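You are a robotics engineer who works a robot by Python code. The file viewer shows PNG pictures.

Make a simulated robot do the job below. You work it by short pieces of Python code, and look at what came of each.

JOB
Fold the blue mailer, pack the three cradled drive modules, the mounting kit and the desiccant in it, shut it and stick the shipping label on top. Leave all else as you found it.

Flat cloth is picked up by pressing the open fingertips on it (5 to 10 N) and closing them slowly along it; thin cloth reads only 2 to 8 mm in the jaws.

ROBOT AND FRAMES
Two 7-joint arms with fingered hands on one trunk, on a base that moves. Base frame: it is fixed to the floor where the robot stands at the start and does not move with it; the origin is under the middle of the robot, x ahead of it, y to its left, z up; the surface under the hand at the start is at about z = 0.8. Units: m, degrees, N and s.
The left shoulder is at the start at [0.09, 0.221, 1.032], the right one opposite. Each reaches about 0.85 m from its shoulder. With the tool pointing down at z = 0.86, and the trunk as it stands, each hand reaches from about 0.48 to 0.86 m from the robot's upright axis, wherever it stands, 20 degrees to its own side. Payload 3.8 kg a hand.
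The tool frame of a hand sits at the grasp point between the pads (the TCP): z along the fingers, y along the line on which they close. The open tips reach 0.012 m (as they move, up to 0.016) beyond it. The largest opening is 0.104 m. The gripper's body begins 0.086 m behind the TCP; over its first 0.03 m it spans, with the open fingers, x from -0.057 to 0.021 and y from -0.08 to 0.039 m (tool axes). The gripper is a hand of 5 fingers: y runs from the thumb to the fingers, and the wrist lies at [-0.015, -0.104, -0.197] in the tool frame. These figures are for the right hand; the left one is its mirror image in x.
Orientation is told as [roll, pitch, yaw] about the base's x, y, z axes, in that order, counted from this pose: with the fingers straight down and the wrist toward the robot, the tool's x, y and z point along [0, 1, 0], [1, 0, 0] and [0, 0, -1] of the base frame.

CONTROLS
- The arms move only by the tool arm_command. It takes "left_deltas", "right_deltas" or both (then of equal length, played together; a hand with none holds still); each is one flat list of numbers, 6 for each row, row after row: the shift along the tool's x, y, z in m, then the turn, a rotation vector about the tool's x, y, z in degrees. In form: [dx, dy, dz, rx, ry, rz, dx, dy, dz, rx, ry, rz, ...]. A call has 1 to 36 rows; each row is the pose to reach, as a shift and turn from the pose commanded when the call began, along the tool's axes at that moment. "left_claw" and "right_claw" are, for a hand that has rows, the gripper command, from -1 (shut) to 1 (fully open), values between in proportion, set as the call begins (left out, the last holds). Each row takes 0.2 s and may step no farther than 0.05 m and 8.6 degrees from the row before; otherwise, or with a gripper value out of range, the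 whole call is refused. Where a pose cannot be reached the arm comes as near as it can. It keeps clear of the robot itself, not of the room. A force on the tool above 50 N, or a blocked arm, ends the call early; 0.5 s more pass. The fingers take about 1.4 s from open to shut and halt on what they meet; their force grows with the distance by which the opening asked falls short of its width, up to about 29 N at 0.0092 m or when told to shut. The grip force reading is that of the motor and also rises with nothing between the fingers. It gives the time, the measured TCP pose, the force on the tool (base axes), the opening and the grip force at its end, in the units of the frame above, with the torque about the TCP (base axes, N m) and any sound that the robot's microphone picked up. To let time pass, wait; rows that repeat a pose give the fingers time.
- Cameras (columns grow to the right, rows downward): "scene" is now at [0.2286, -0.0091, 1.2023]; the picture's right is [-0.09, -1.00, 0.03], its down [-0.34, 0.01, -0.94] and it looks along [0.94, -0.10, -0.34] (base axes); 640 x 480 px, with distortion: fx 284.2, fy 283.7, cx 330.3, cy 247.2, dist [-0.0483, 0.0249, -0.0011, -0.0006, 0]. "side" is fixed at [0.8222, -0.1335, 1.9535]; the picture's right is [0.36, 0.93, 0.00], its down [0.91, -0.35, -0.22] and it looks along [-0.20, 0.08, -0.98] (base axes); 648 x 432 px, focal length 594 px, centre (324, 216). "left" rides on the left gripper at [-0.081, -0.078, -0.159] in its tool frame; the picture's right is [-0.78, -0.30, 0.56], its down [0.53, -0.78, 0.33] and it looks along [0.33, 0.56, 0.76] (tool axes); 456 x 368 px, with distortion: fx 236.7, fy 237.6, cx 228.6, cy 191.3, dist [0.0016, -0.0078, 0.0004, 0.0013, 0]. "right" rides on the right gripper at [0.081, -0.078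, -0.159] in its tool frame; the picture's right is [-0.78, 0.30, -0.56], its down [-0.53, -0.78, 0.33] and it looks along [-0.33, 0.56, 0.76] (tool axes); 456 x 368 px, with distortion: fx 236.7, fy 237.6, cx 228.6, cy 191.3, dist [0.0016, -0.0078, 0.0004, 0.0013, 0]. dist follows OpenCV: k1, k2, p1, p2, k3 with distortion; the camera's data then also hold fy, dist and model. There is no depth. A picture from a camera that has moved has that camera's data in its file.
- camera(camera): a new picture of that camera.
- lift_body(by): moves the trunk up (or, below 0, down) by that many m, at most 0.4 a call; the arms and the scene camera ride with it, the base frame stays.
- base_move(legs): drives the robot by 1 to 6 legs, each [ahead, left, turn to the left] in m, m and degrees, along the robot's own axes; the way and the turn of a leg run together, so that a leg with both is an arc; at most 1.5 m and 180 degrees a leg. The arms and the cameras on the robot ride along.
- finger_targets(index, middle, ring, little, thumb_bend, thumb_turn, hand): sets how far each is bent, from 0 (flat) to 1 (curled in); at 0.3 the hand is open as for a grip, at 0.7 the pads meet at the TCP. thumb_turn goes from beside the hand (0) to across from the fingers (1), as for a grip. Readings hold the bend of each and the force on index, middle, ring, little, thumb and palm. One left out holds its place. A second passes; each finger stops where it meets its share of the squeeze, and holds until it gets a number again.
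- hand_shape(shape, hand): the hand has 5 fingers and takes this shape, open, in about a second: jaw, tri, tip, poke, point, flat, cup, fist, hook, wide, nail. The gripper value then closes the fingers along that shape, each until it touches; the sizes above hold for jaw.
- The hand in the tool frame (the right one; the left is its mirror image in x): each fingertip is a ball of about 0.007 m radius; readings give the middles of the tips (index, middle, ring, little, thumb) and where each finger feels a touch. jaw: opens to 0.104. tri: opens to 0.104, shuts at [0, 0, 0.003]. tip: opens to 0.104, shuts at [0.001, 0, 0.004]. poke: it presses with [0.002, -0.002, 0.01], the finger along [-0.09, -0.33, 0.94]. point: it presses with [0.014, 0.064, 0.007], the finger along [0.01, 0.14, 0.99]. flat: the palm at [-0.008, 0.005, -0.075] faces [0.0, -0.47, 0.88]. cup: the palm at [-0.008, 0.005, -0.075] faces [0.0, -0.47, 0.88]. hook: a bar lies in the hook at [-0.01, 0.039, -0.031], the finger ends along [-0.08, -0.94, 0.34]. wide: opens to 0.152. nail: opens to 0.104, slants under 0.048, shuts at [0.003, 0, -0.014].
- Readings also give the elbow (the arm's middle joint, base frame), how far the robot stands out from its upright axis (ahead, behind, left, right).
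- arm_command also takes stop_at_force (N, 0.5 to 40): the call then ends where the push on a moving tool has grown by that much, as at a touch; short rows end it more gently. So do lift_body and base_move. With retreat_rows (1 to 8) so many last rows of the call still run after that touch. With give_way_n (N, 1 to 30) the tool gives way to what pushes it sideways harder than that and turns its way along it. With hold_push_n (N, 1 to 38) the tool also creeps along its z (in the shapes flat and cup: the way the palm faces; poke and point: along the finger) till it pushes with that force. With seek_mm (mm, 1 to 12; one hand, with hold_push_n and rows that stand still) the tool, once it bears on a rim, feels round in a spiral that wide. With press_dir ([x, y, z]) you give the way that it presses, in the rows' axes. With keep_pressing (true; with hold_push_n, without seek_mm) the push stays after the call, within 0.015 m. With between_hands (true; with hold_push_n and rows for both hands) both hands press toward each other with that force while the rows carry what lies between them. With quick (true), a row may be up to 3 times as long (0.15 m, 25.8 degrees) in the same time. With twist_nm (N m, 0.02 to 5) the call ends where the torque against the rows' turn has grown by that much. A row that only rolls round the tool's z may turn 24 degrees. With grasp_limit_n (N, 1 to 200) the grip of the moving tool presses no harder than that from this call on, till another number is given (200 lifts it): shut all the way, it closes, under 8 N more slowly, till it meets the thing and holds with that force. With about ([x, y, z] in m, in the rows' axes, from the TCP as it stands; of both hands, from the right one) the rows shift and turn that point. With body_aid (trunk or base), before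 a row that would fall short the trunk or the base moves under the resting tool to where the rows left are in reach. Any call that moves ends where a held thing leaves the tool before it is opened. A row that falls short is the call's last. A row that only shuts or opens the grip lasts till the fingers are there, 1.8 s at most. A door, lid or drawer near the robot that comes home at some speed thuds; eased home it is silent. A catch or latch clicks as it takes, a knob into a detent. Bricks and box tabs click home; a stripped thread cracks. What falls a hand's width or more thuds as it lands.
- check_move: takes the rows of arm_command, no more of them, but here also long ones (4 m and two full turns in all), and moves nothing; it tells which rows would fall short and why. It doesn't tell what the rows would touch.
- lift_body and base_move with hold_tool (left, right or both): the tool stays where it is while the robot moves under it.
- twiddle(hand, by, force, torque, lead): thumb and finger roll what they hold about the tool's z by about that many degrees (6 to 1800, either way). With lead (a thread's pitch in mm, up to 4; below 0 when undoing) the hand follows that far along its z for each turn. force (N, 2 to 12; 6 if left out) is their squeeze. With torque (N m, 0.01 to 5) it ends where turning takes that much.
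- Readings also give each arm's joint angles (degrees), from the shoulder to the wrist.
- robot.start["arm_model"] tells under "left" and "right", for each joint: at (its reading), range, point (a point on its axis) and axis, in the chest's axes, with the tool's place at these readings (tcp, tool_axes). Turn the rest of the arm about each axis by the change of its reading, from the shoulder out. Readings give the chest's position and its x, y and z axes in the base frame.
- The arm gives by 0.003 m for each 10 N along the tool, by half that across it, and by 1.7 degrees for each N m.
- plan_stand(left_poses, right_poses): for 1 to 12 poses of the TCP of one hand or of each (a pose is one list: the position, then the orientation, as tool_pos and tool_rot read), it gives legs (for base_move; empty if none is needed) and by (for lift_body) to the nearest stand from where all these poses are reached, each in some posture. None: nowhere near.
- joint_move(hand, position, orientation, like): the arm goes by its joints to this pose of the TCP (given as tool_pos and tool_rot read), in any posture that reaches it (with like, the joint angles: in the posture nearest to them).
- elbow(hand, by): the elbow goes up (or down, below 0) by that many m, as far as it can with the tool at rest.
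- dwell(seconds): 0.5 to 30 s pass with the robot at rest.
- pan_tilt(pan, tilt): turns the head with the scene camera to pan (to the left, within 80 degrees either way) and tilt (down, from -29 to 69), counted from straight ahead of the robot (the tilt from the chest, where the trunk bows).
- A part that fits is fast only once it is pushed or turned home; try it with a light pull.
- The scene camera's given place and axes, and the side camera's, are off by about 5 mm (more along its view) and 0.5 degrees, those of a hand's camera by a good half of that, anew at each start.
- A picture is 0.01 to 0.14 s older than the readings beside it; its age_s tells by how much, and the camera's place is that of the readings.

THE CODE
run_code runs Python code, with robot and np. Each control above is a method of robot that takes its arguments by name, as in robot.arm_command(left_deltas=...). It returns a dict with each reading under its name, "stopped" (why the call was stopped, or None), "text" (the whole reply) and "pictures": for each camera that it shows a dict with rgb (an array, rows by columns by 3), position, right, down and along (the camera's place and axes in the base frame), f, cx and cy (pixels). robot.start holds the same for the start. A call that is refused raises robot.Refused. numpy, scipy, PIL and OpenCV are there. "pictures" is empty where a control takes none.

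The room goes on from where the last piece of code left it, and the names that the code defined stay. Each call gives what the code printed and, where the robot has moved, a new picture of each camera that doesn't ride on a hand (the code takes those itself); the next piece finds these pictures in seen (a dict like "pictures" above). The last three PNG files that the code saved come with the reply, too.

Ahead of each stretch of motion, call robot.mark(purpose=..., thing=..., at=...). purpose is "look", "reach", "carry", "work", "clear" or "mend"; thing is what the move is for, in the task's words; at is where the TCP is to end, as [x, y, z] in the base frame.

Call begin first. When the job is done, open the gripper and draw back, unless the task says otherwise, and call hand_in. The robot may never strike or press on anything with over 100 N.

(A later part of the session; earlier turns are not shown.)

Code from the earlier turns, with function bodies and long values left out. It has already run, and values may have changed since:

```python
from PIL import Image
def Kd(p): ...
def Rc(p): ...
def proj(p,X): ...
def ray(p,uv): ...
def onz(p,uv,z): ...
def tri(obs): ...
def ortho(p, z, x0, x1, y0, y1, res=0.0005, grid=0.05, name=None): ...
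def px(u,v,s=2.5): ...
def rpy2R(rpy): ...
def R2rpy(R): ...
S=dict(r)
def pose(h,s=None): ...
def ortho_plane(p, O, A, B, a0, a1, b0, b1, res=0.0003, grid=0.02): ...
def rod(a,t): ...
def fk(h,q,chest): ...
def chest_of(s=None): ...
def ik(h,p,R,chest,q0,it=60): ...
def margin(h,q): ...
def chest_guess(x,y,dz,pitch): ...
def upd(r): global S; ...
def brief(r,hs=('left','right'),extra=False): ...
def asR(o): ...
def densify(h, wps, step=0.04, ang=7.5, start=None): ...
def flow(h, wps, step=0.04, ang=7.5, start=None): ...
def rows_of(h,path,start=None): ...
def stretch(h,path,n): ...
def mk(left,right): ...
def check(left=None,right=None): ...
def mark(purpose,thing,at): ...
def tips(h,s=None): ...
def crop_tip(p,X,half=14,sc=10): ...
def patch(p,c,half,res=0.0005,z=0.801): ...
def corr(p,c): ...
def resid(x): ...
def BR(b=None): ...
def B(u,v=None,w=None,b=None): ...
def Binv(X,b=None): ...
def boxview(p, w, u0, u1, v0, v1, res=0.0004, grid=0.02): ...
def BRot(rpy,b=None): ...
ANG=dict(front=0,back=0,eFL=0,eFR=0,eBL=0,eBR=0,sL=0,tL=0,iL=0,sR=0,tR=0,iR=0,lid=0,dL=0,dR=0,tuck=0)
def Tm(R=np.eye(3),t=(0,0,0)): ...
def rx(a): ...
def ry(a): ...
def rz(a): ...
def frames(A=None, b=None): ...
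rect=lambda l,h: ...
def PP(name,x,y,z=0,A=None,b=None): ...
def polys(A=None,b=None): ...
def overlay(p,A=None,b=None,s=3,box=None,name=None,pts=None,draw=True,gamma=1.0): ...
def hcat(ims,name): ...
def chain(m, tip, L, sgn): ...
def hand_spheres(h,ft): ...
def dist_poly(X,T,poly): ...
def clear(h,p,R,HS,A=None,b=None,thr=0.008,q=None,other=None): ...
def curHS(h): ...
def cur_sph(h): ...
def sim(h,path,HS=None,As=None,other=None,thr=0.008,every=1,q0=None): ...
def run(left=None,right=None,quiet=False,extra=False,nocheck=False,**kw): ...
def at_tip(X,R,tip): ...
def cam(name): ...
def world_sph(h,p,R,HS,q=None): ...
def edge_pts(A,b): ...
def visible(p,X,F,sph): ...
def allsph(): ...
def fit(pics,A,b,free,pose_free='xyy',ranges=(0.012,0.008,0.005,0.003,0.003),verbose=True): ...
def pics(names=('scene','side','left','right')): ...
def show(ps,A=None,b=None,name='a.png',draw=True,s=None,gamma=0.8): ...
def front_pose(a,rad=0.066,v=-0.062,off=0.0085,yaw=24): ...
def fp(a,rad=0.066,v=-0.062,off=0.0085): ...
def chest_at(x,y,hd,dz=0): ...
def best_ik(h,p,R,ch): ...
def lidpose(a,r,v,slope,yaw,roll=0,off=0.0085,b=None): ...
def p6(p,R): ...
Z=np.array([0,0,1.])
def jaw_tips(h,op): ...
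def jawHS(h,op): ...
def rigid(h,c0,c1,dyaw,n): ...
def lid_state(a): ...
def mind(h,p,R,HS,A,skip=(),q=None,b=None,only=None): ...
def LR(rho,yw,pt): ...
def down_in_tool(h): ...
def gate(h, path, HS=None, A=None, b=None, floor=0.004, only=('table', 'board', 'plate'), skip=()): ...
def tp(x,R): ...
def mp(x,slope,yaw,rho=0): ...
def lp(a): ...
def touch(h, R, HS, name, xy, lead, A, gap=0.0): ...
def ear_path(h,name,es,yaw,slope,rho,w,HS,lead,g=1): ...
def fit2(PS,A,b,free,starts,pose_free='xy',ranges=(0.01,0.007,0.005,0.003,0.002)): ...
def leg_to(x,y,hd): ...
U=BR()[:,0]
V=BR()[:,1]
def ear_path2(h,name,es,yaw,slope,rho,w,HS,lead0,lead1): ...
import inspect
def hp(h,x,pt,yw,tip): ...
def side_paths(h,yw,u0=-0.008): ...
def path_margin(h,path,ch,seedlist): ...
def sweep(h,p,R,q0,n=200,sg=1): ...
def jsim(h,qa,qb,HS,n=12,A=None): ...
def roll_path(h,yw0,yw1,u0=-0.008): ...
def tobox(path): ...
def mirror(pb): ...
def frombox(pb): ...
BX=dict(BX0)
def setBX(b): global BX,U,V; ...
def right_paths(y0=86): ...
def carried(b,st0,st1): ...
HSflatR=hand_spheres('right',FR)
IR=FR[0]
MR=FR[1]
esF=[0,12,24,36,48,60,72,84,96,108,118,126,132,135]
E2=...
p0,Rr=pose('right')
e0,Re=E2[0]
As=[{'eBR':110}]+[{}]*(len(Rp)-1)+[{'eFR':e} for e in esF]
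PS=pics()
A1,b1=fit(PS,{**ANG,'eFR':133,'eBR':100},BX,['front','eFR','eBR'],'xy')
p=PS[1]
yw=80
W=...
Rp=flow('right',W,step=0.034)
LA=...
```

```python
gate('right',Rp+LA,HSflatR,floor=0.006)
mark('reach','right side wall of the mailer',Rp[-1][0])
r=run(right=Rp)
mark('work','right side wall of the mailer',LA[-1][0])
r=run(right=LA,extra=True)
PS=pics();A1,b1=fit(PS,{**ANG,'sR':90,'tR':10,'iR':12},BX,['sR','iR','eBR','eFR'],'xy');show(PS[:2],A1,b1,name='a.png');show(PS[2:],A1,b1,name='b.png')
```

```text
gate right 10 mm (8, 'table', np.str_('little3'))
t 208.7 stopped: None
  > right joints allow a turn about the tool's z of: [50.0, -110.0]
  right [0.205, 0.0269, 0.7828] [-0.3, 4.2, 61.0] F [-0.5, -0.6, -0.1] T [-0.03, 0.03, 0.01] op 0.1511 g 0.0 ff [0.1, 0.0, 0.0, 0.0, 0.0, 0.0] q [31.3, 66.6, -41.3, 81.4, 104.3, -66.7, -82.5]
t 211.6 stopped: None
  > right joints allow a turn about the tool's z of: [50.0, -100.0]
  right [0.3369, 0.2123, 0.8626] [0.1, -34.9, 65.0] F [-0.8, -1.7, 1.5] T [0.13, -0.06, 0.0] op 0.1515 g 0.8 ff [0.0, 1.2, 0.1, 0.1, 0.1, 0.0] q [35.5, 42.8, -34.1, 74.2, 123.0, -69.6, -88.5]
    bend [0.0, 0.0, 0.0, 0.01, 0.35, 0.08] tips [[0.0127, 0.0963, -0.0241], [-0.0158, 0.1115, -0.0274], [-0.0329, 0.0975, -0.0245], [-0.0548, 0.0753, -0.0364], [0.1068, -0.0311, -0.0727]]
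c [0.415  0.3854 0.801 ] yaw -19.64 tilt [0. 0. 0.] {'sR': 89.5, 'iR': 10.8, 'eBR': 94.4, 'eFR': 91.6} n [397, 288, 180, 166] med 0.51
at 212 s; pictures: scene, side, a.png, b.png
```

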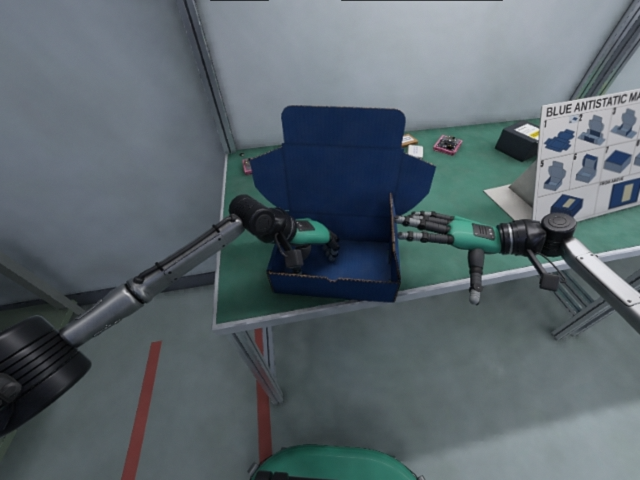

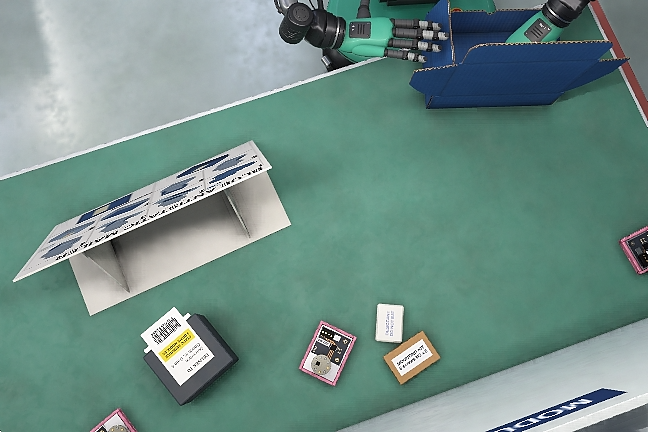

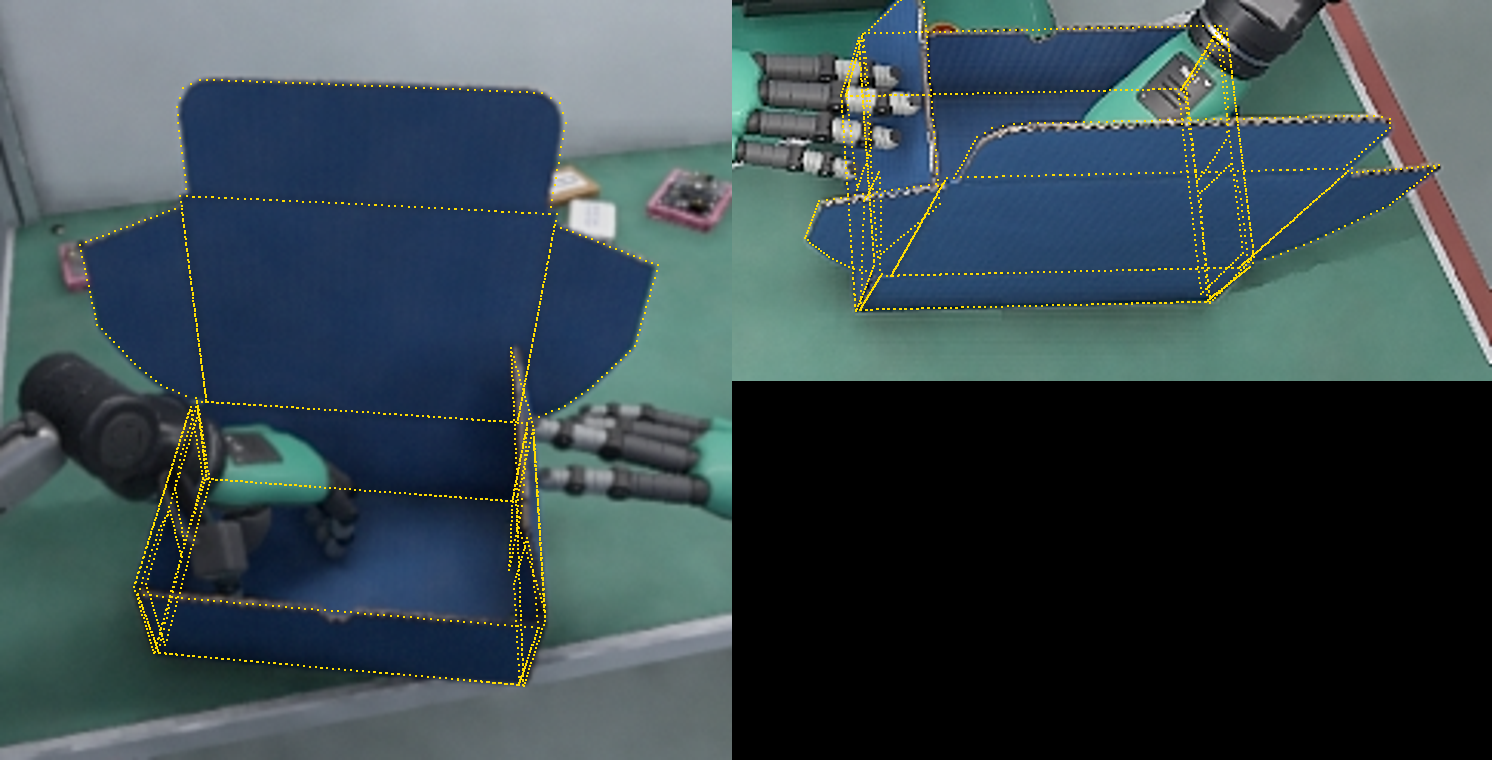

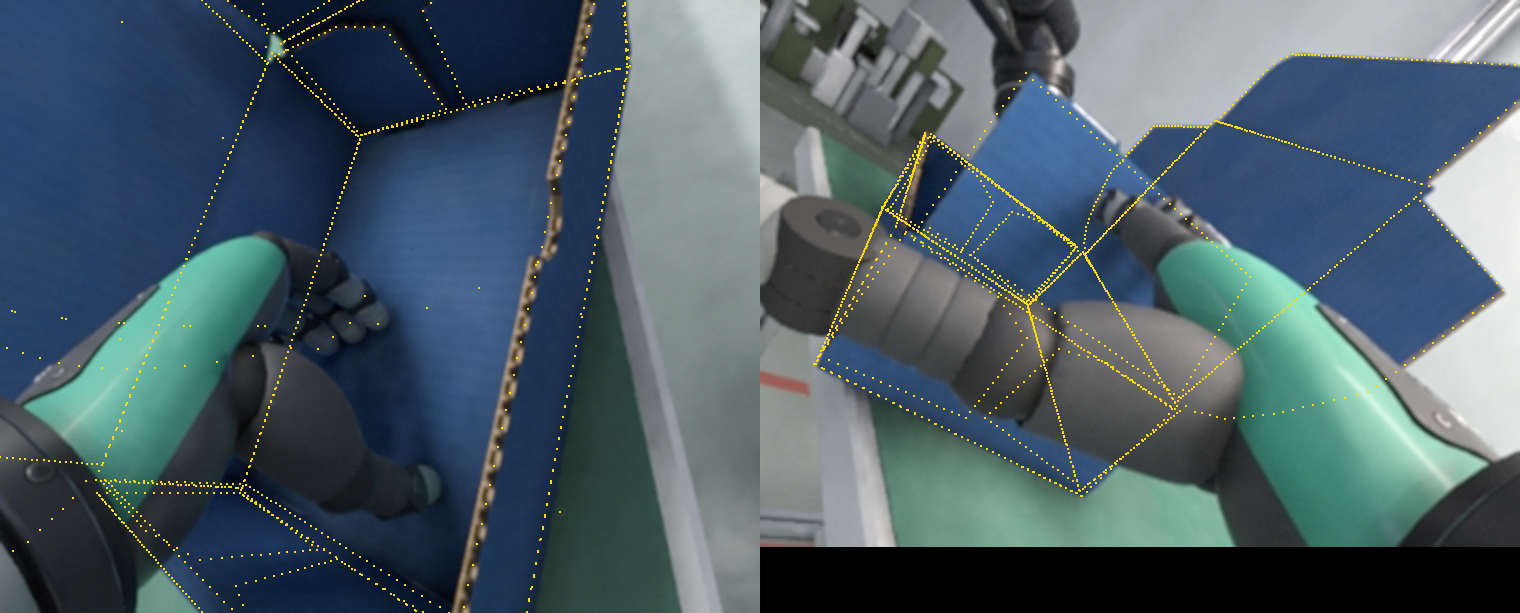

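```python
setBX(b1);ANG.update(sR=90,eBR=90,eFR=90)
mark('work','right inner wall of the mailer',pose('right')[0])
r=upd(robot.hand_shape(shape='jaw',hand='right'));brief(r,['right'],extra=True)
T=[Binv(t) for t in tips('right')];print(np.round(T,3).tolist())
assert abs(T[1][1]+0.133)<0.012 and 0.085<T[1][2]<0.115
LB=roll_path('right',85,87)
sim('right',LB[3:],jawHS('right',0.05),{'sR':90,'tR':70,'iR':65},other=cur_sph('left'),thr=0.003)
gate('right',LB,jawHS('right',0.1),floor=0.002)
mark('work','right inner wall of the mailer',LB[-1][0])
r=run(right=LB,right_claw=-0.04,grasp_limit_n=200,extra=True)
print([Binv(t).round(3).tolist() for t in tips('right')])
PS=pics();A1={**ANG,'tR':66,'iR':66};show(PS[:2],A1,BX,name='a.png');show(PS[2:],A1,BX,name='b.png')
```

```text
t 212.5 stopped: None
  right [0.3364, 0.2121, 0.8632] [0.2, -35.0, 65.0] F [-0.8, -1.0, 0.0] T [0.07, 0.0, -0.01] op 0.0992 g 0.0 ff [0.9, 0.1, 0.0, 0.0, 0.0, 0.1] q [35.4, 42.8, -34.1, 74.2, 123.0, -69.6, -88.5]
    bend [0.3, 0.28, 0.28, 0.28, 0.21, 0.96] tips [[0.0059, 0.0596, 0.0017], [-0.0115, 0.0617, 0.003], [-0.0278, 0.063, -0.0004], [-0.0449, 0.0586, -0.0208], [0.0056, -0.0595, 0.0014]]
[[-0.017, -0.14, 0.095], [0.001, -0.139, 0.095], [0.017, -0.141, 0.099], [0.032, -0.158, 0.113], [-0.026, -0.237, 0.027]]
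3 [-0.011 -0.111  0.076] e0 j5:51 thumb3-sR:2
4 [-0.006 -0.107  0.069] e0 j6:54 thumb3-sR:1
5 [-0.006 -0.106  0.064] e0 j6:53 thumb3-sR:1
6 [-0.006 -0.104  0.058] e0 j6:51 thumb3-sR:1
7 [-0.006 -0.104  0.052] e0 j6:49 thumb3-sR:1
gate right 39 mm (7, 'table', np.str_('thumb3'))
t 215.2 stopped: None
  > right joints allow a turn about the tool's z of: [210.0, -120.0]
  right [0.3724, 0.2899, 0.8513] [0.3, -1.9, 67.5] F [-0.1, -0.1, 2.2] T [0.04, -0.04, 0.01] op 0.0505 g 0.2 ff [0.0, 2.4, 0.1, 0.1, 1.0, 0.0] q [57.1, 34.8, -58.6, 81.2, 89.2, -66.7, -53.3]
    bend [0.51, 0.5, 0.51, 0.5, 0.5, 1.0] tips [[0.0062, 0.0322, 0.0038], [-0.0117, 0.0324, 0.0035], [-0.0273, 0.0329, 0.0001], [-0.0424, 0.0353, -0.0116], [0.0003, -0.033, 0.0032]]
[[-0.013, -0.072, 0.048], [0.005, -0.072, 0.048], [0.021, -0.073, 0.051], [0.036, -0.072, 0.063], [-0.01, -0.137, 0.046]]
at 215 s; pictures: scene, side, a.png, b.png
```

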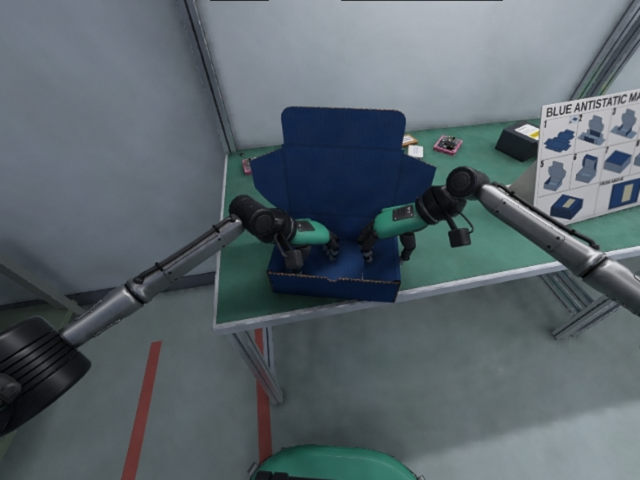

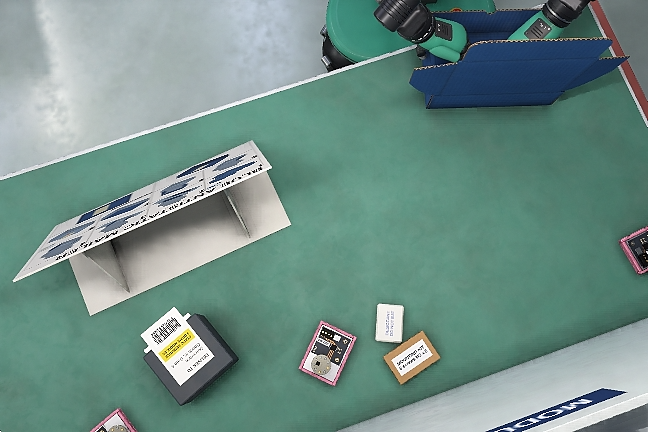

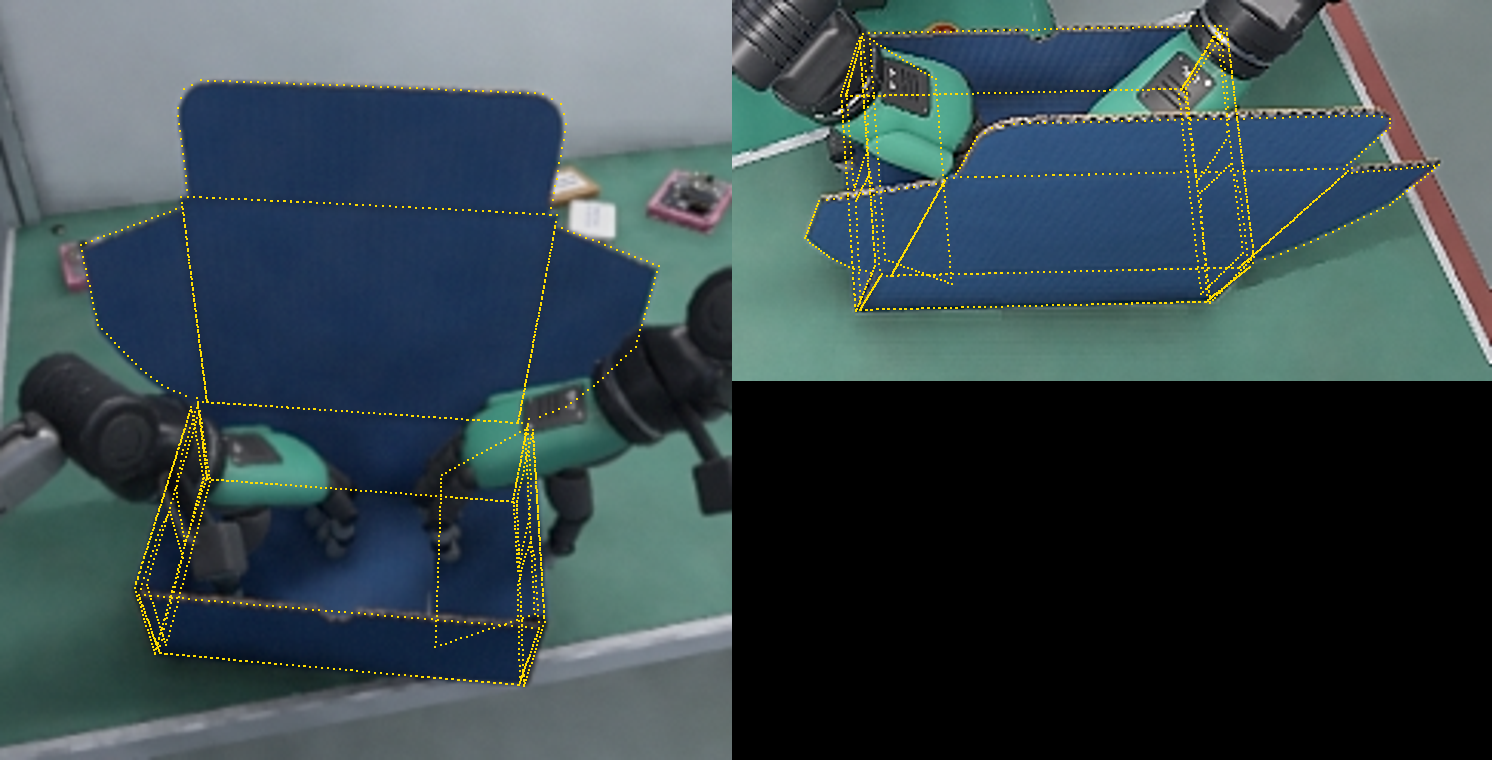

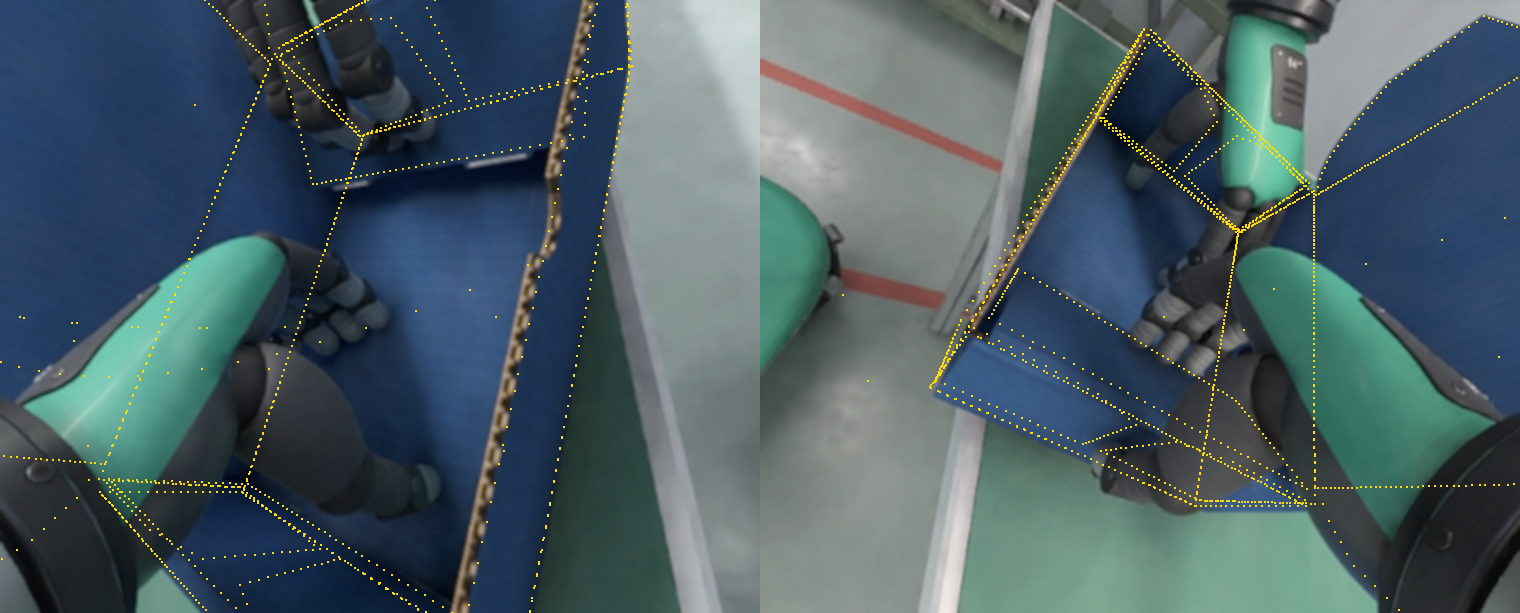

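```python
Rf=BRot([0,0,93])
LC=[(B(-0.007,-0.114,0.049),BRot([0,-1,90])),(B(-0.007,-0.122,0.045),Rf),(B(-0.007,-0.1265,0.043),Rf)]+[(B(-0.007,-0.1265,0.043),Rf)]*3+[(B(-0.007,-0.1275,0.045),Rf)]*5
mark('work','right inner wall of the mailer',LC[-1][0])
r=run(right=LC,right_claw=-1,extra=True)
print([Binv(t).round(3).tolist() for t in tips('right')],S['right_touch'])
ANG.update(tR=90,iR=90)
PS=pics();show(PS[2:],ANG,BX,name='b.png',draw=False)
```

```text
t 218.1 stopped: None
  > right joints allow a turn about the tool's z of: [150.0, -110.0]
  right [0.3668, 0.2711, 0.8459] [-0.1, 0.0, 73.3] F [1.5, 5.2, -0.4] T [0.04, 0.0, 0.0] op 0.0245 g 11.0 ff [4.7, 1.7, 0.0, 0.1, 2.6, 0.1] q [57.8, 34.8, -58.5, 78.0, 91.0, -70.9, -61.3]
    bend [0.6, 0.6, 0.58, 0.64, 0.62, 1.0] tips [[0.0059, 0.0199, 0.0033], [-0.0109, 0.0196, 0.0044], [-0.0279, 0.0232, -0.0002], [-0.0437, 0.0168, -0.0115], [0.001, -0.0127, 0.0006]]
[[-0.014, -0.104, 0.042], [0.003, -0.104, 0.041], [0.02, -0.099, 0.045], [0.036, -0.105, 0.056], [-0.007, -0.137, 0.044]] [[0.0063, 0.016, 0.0061], [-0.0109, 0.0149, 0.005], None, None, [0.0013, -0.007, 0.0006]]
at 218 s; pictures: scene, side, b.png
```

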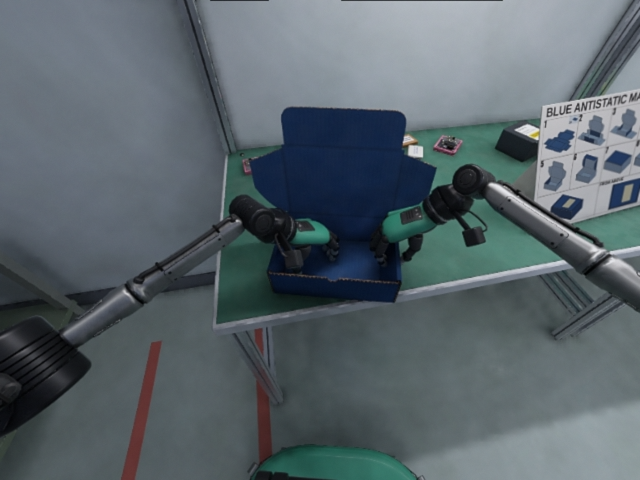

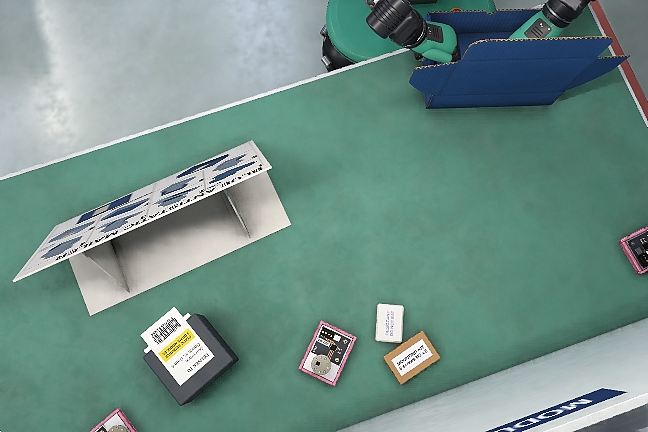

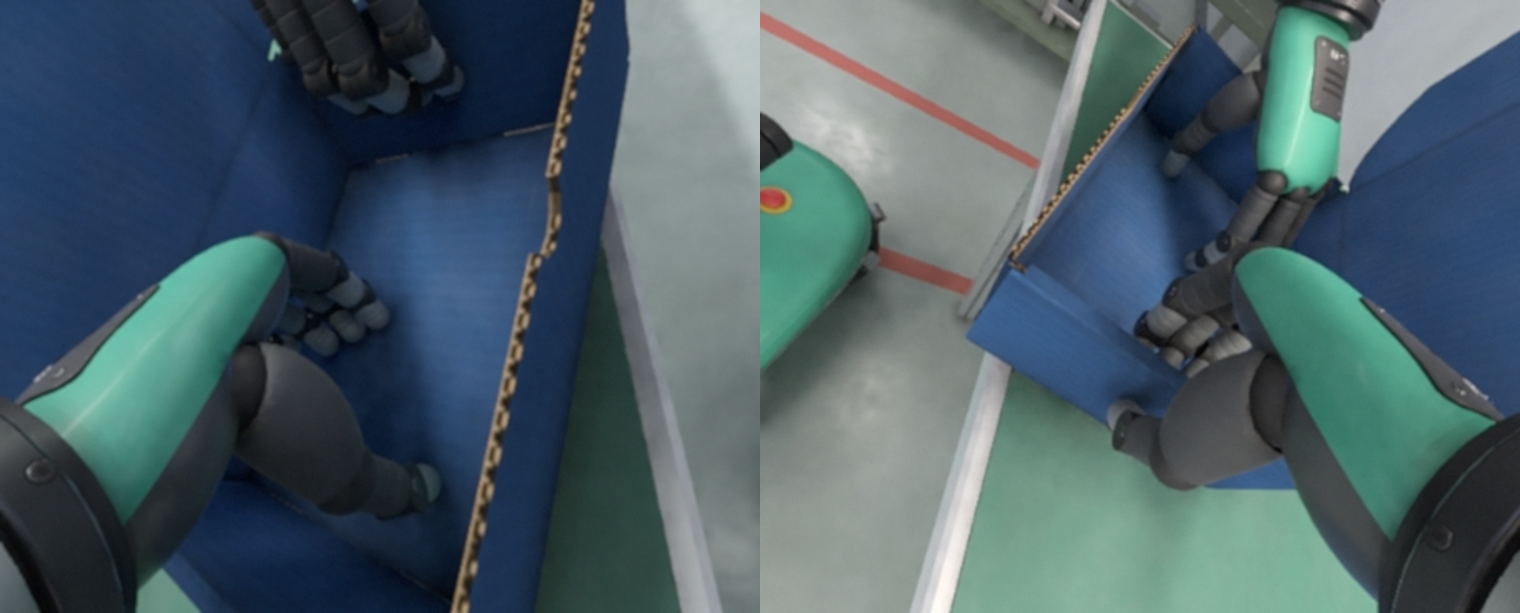

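```python
p0,Rr=pose('right')
r=run(right=[(p0+0.001*Z,Rr)]*8,right_claw=-1,extra=True)
print([Binv(t).round(3).tolist() for t in tips('right')],S['right_touch'])
PS=pics();show(PS[2:],ANG,BX,name='b.png',draw=False)
```

```text
t 220.2 stopped: None
  > right joints allow a turn about the tool's z of: [150.0, -110.0]
  right [0.3671, 0.271, 0.8453] [-0.2, -0.2, 73.4] F [2.0, 3.7, -0.3] T [0.09, -0.04, 0.0] op 0.0186 g 28.3 ff [13.5, 6.8, 2.5, 0.1, 19.2, 0.0] q [57.8, 34.9, -58.4, 78.1, 91.2, -71.0, -61.6]
    bend [0.6, 0.61, 0.63, 0.66, 0.64, 1.0] tips [[0.0074, 0.0182, 0.0033], [-0.0108, 0.0186, 0.0048], [-0.0281, 0.0166, 0.0003], [-0.0435, 0.0145, -0.0119], [0.0009, -0.0109, 0.001]]
[[-0.015, -0.106, 0.041], [0.003, -0.105, 0.04], [0.021, -0.106, 0.044], [0.036, -0.107, 0.056], [-0.007, -0.135, 0.043]] [[0.007, 0.0153, 0.0061], [-0.0112, 0.0143, 0.0049], [-0.0282, 0.0123, 0.002], None, [0.001, -0.0062, 0.001]]
at 220 s; pictures: scene, side, b.png
```

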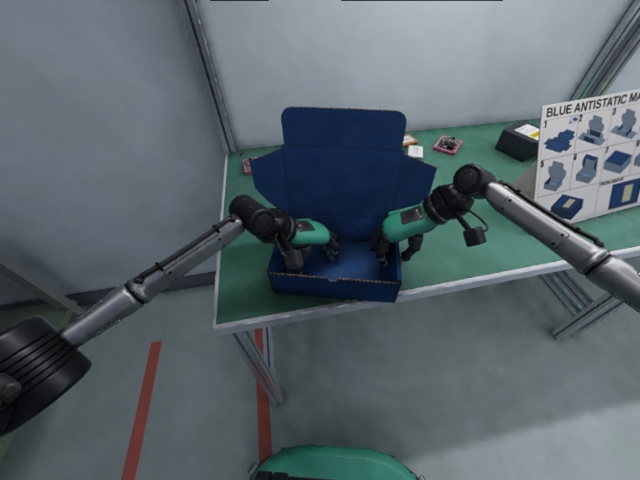

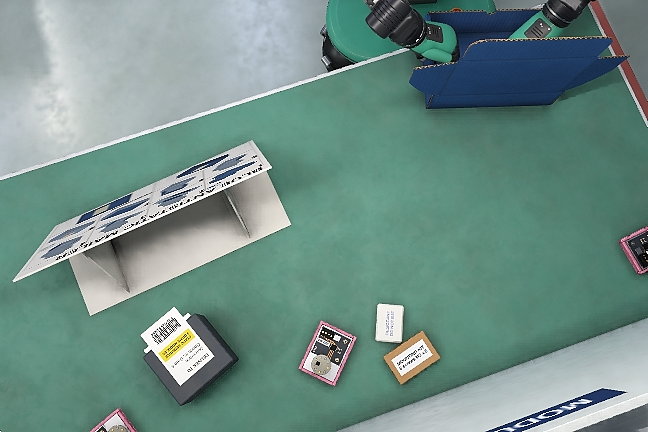

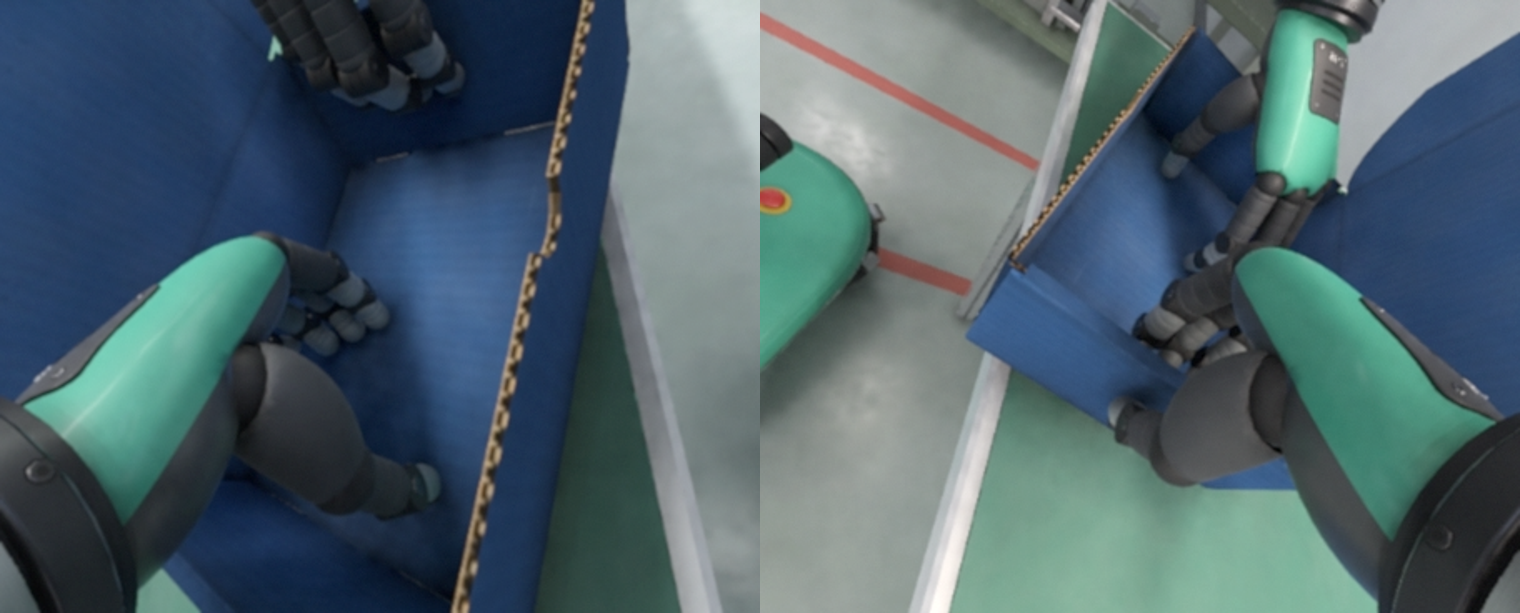

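```python
p0,Rr=pose('right')
r=run(right=[(p0+0.002*Z-0.0008*V,Rr),(p0+0.004*Z-0.0016*V,Rr),(p0+0.005*Z-0.0025*V,Rr)]+[(p0+0.005*Z-0.0025*V,Rr)]*3,right_claw=-1,extra=True)
print([Binv(t).round(3).tolist() for t in tips('right')],S['right_touch'])
PS=pics();show(PS[2:],ANG,BX,name='b.png',draw=False)
```

```text
t 221.9 stopped: None
  > right joints allow a turn about the tool's z of: [150.0, -110.0]
  right [0.3658, 0.2645, 0.8481] [-0.1, 0.0, 73.3] F [-1.9, -0.5, -8.0] T [0.03, 0.05, 0.16] op 0.0096 g 29.5 ff [12.2, 6.0, 0.7, 1.6, 21.7, 0.1] q [57.9, 35.5, -58.1, 78.4, 91.3, -71.5, -61.4]
    bend [0.68, 0.68, 0.68, 0.69, 0.67, 1.0] tips [[0.0032, 0.0108, 0.0029], [-0.0101, 0.0106, 0.0029], [-0.0267, 0.0123, -0.001], [-0.0425, 0.0098, -0.0114], [0.0014, -0.007, 0.0004]]
[[-0.009, -0.12, 0.044], [0.004, -0.119, 0.044], [0.02, -0.117, 0.048], [0.036, -0.118, 0.059], [-0.007, -0.137, 0.047]] [[0.0031, 0.0077, 0.0028], [-0.0104, 0.0056, 0.0028], [-0.0265, 0.0061, -0.0005], [-0.0426, 0.0049, -0.0117], [-0.0002, -0.0026, 0.0019]]
at 222 s; pictures: scene, side, b.png
```

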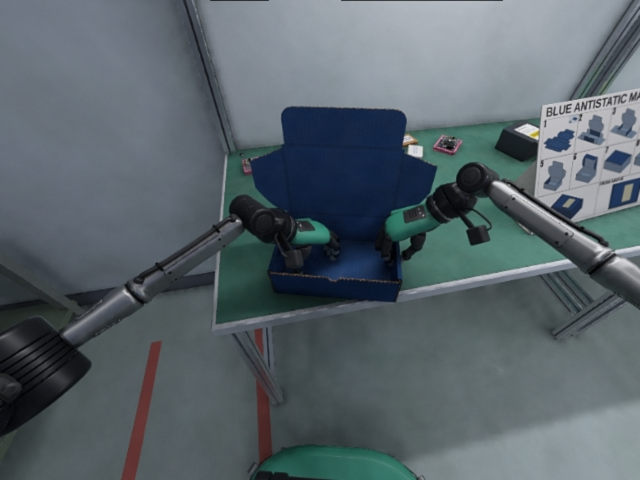

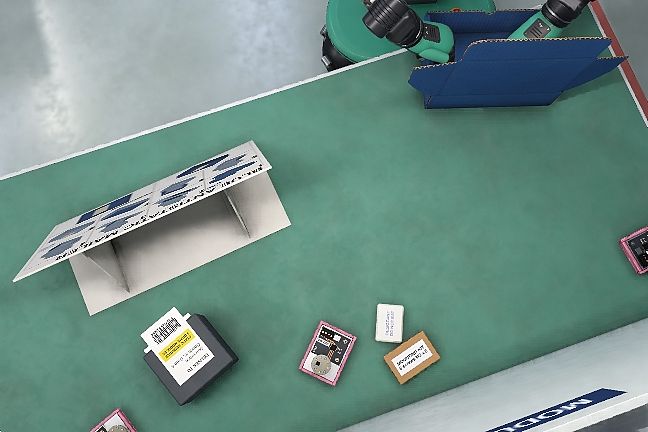

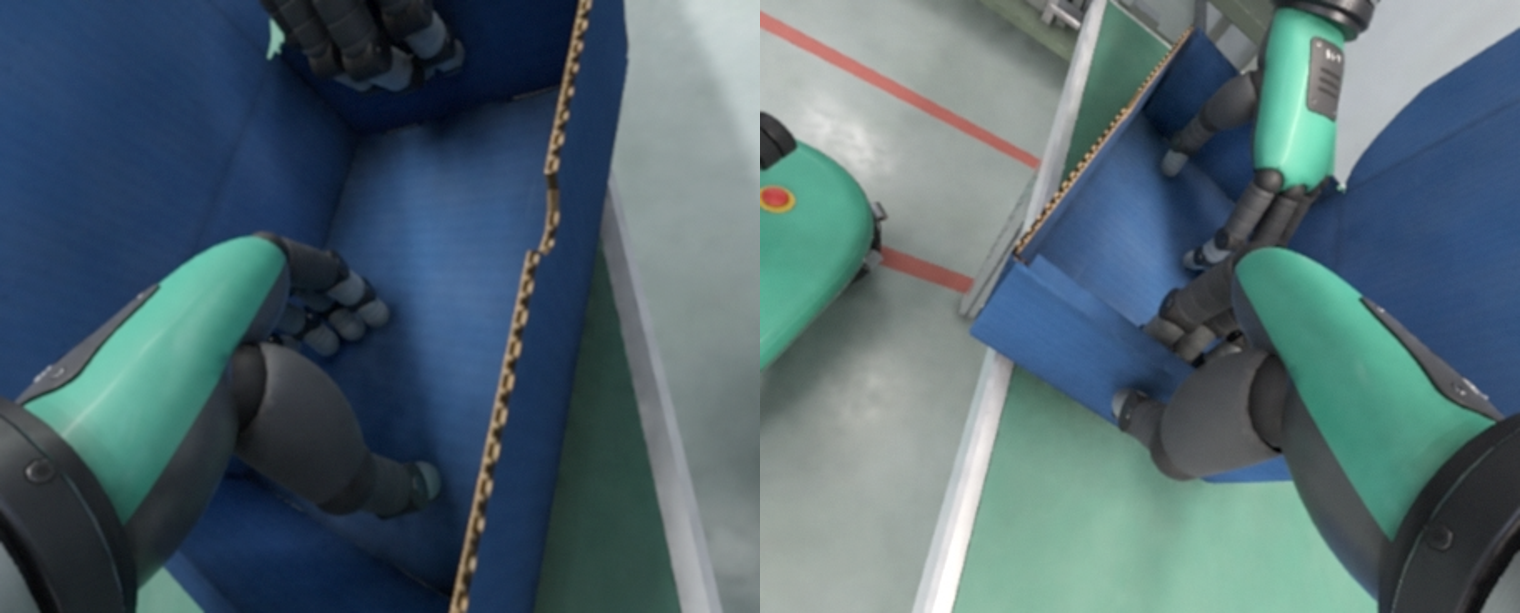

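```python
Pb_=PS[2]
p0,Rr=pose('right')
rows=[(p0-0.004*Z,BRot([0,1,93])),(p0-0.008*Z,BRot([0,3,93])),(p0-0.011*Z,BRot([0,5,93])),(p0-0.011*Z,BRot([0,5,93]))]
r=run(right=rows,right_claw=-1,extra=True)
PS=pics()
ims=[Image.fromarray(p['rgb']).crop((190,30,350,110)).resize((760,380),Image.BICUBIC).point(lambda x:int(255*(x/255)**0.5)) for p in (Pb_,PS[2])];hcat(ims,'a.png')
```

```text
t 222.8 stopped: None
  > right joints allow a turn about the tool's z of: [150.0, -90.0]
  right [0.3656, 0.266, 0.8465] [-0.3, 4.7, 73.4] F [-3.4, -2.1, 7.6] T [0.12, 0.04, 0.17] op 0.0094 g 28.8 ff [15.4, 7.6, 0.5, 0.6, 26.5, 0.0] q [59.8, 34.2, -60.5, 78.5, 87.3, -72.7, -58.2]
    bend [0.69, 0.68, 0.68, 0.7, 0.66, 1.0] tips [[0.0008, 0.0103, 0.0033], [-0.0101, 0.0106, 0.0029], [-0.0274, 0.0101, -0.0011], [-0.043, 0.0084, -0.0118], [0.0, -0.0086, 0.001]]
at 223 s; pictures: scene, side, a.png
```

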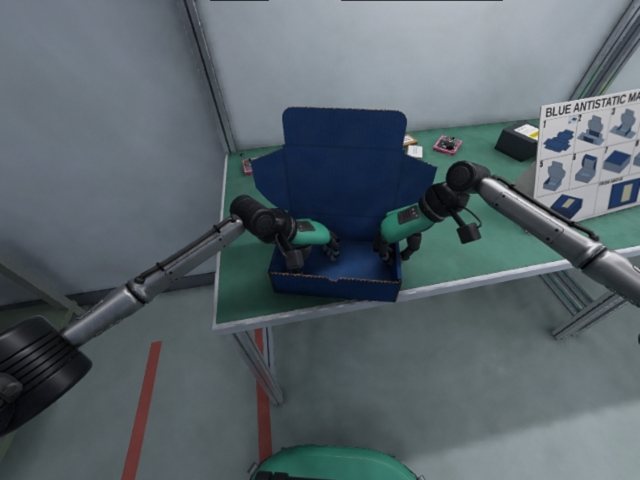

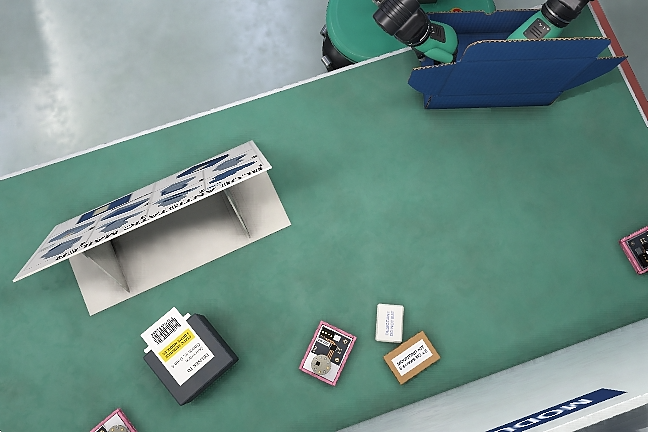

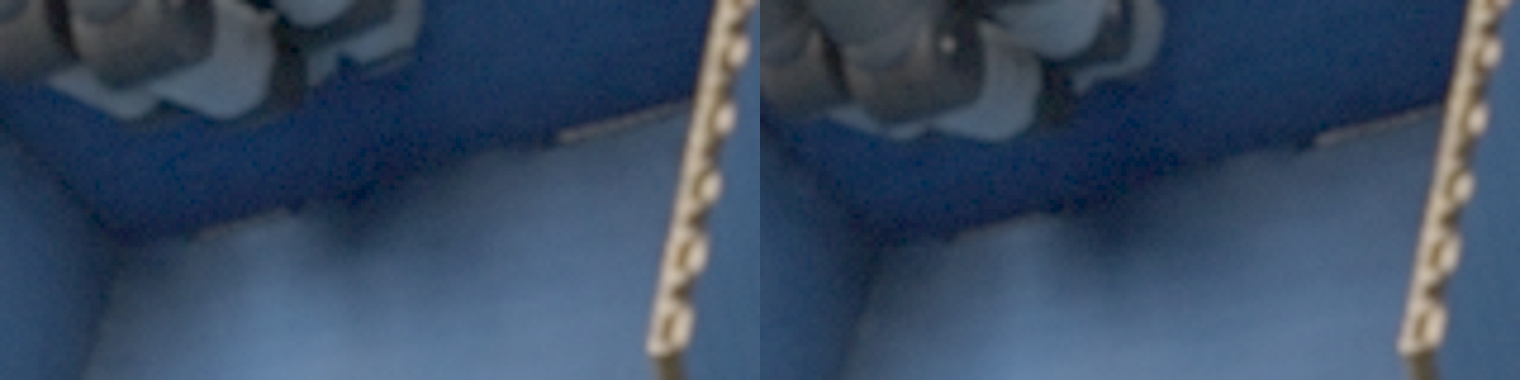

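```python
def avgcam(name,n=6):
    ps=[cam(name) for _ in range(n)];p=dict(ps[-1]);p['rgb']=np.mean([np.asarray(q['rgb'],float) for q in ps],0).round().astype(np.uint8);return p
sd=avgcam('side');sc=avgcam('scene')
def crop(p,box,s,gamma=0.8):
    return Image.fromarray(p['rgb']).crop(box).resize((int((box[2]-box[0])*s),int((box[3]-box[1])*s)),Image.BICUBIC).point(lambda x:int(255*(x/255)**gamma))
crop(sd,(290,290,450,400),9).save('a.png');crop(sd,(70,290,260,432),7).save('b.png');crop(sc,(400,90,640,230),6).save('c.png')
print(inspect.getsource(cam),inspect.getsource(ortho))
```

```text
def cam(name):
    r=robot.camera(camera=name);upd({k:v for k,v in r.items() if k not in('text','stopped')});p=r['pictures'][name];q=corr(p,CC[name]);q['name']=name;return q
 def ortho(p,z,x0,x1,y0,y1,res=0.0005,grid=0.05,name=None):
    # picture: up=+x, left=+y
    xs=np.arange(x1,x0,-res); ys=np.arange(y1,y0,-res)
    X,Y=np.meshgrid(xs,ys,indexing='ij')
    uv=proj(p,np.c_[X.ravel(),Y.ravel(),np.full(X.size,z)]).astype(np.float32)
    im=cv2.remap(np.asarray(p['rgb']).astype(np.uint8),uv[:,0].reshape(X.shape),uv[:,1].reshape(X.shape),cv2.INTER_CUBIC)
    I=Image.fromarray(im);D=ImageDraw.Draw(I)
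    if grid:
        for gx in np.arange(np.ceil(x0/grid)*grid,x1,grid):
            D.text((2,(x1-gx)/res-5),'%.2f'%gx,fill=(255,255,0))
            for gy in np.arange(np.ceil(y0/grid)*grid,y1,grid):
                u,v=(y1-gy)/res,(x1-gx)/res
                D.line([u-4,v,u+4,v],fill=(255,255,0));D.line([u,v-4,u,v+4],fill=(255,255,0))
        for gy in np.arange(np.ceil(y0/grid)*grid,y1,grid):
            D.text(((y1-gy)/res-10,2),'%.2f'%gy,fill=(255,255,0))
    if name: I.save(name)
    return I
at 223 s; pictures: a.png, b.png, c.png
```

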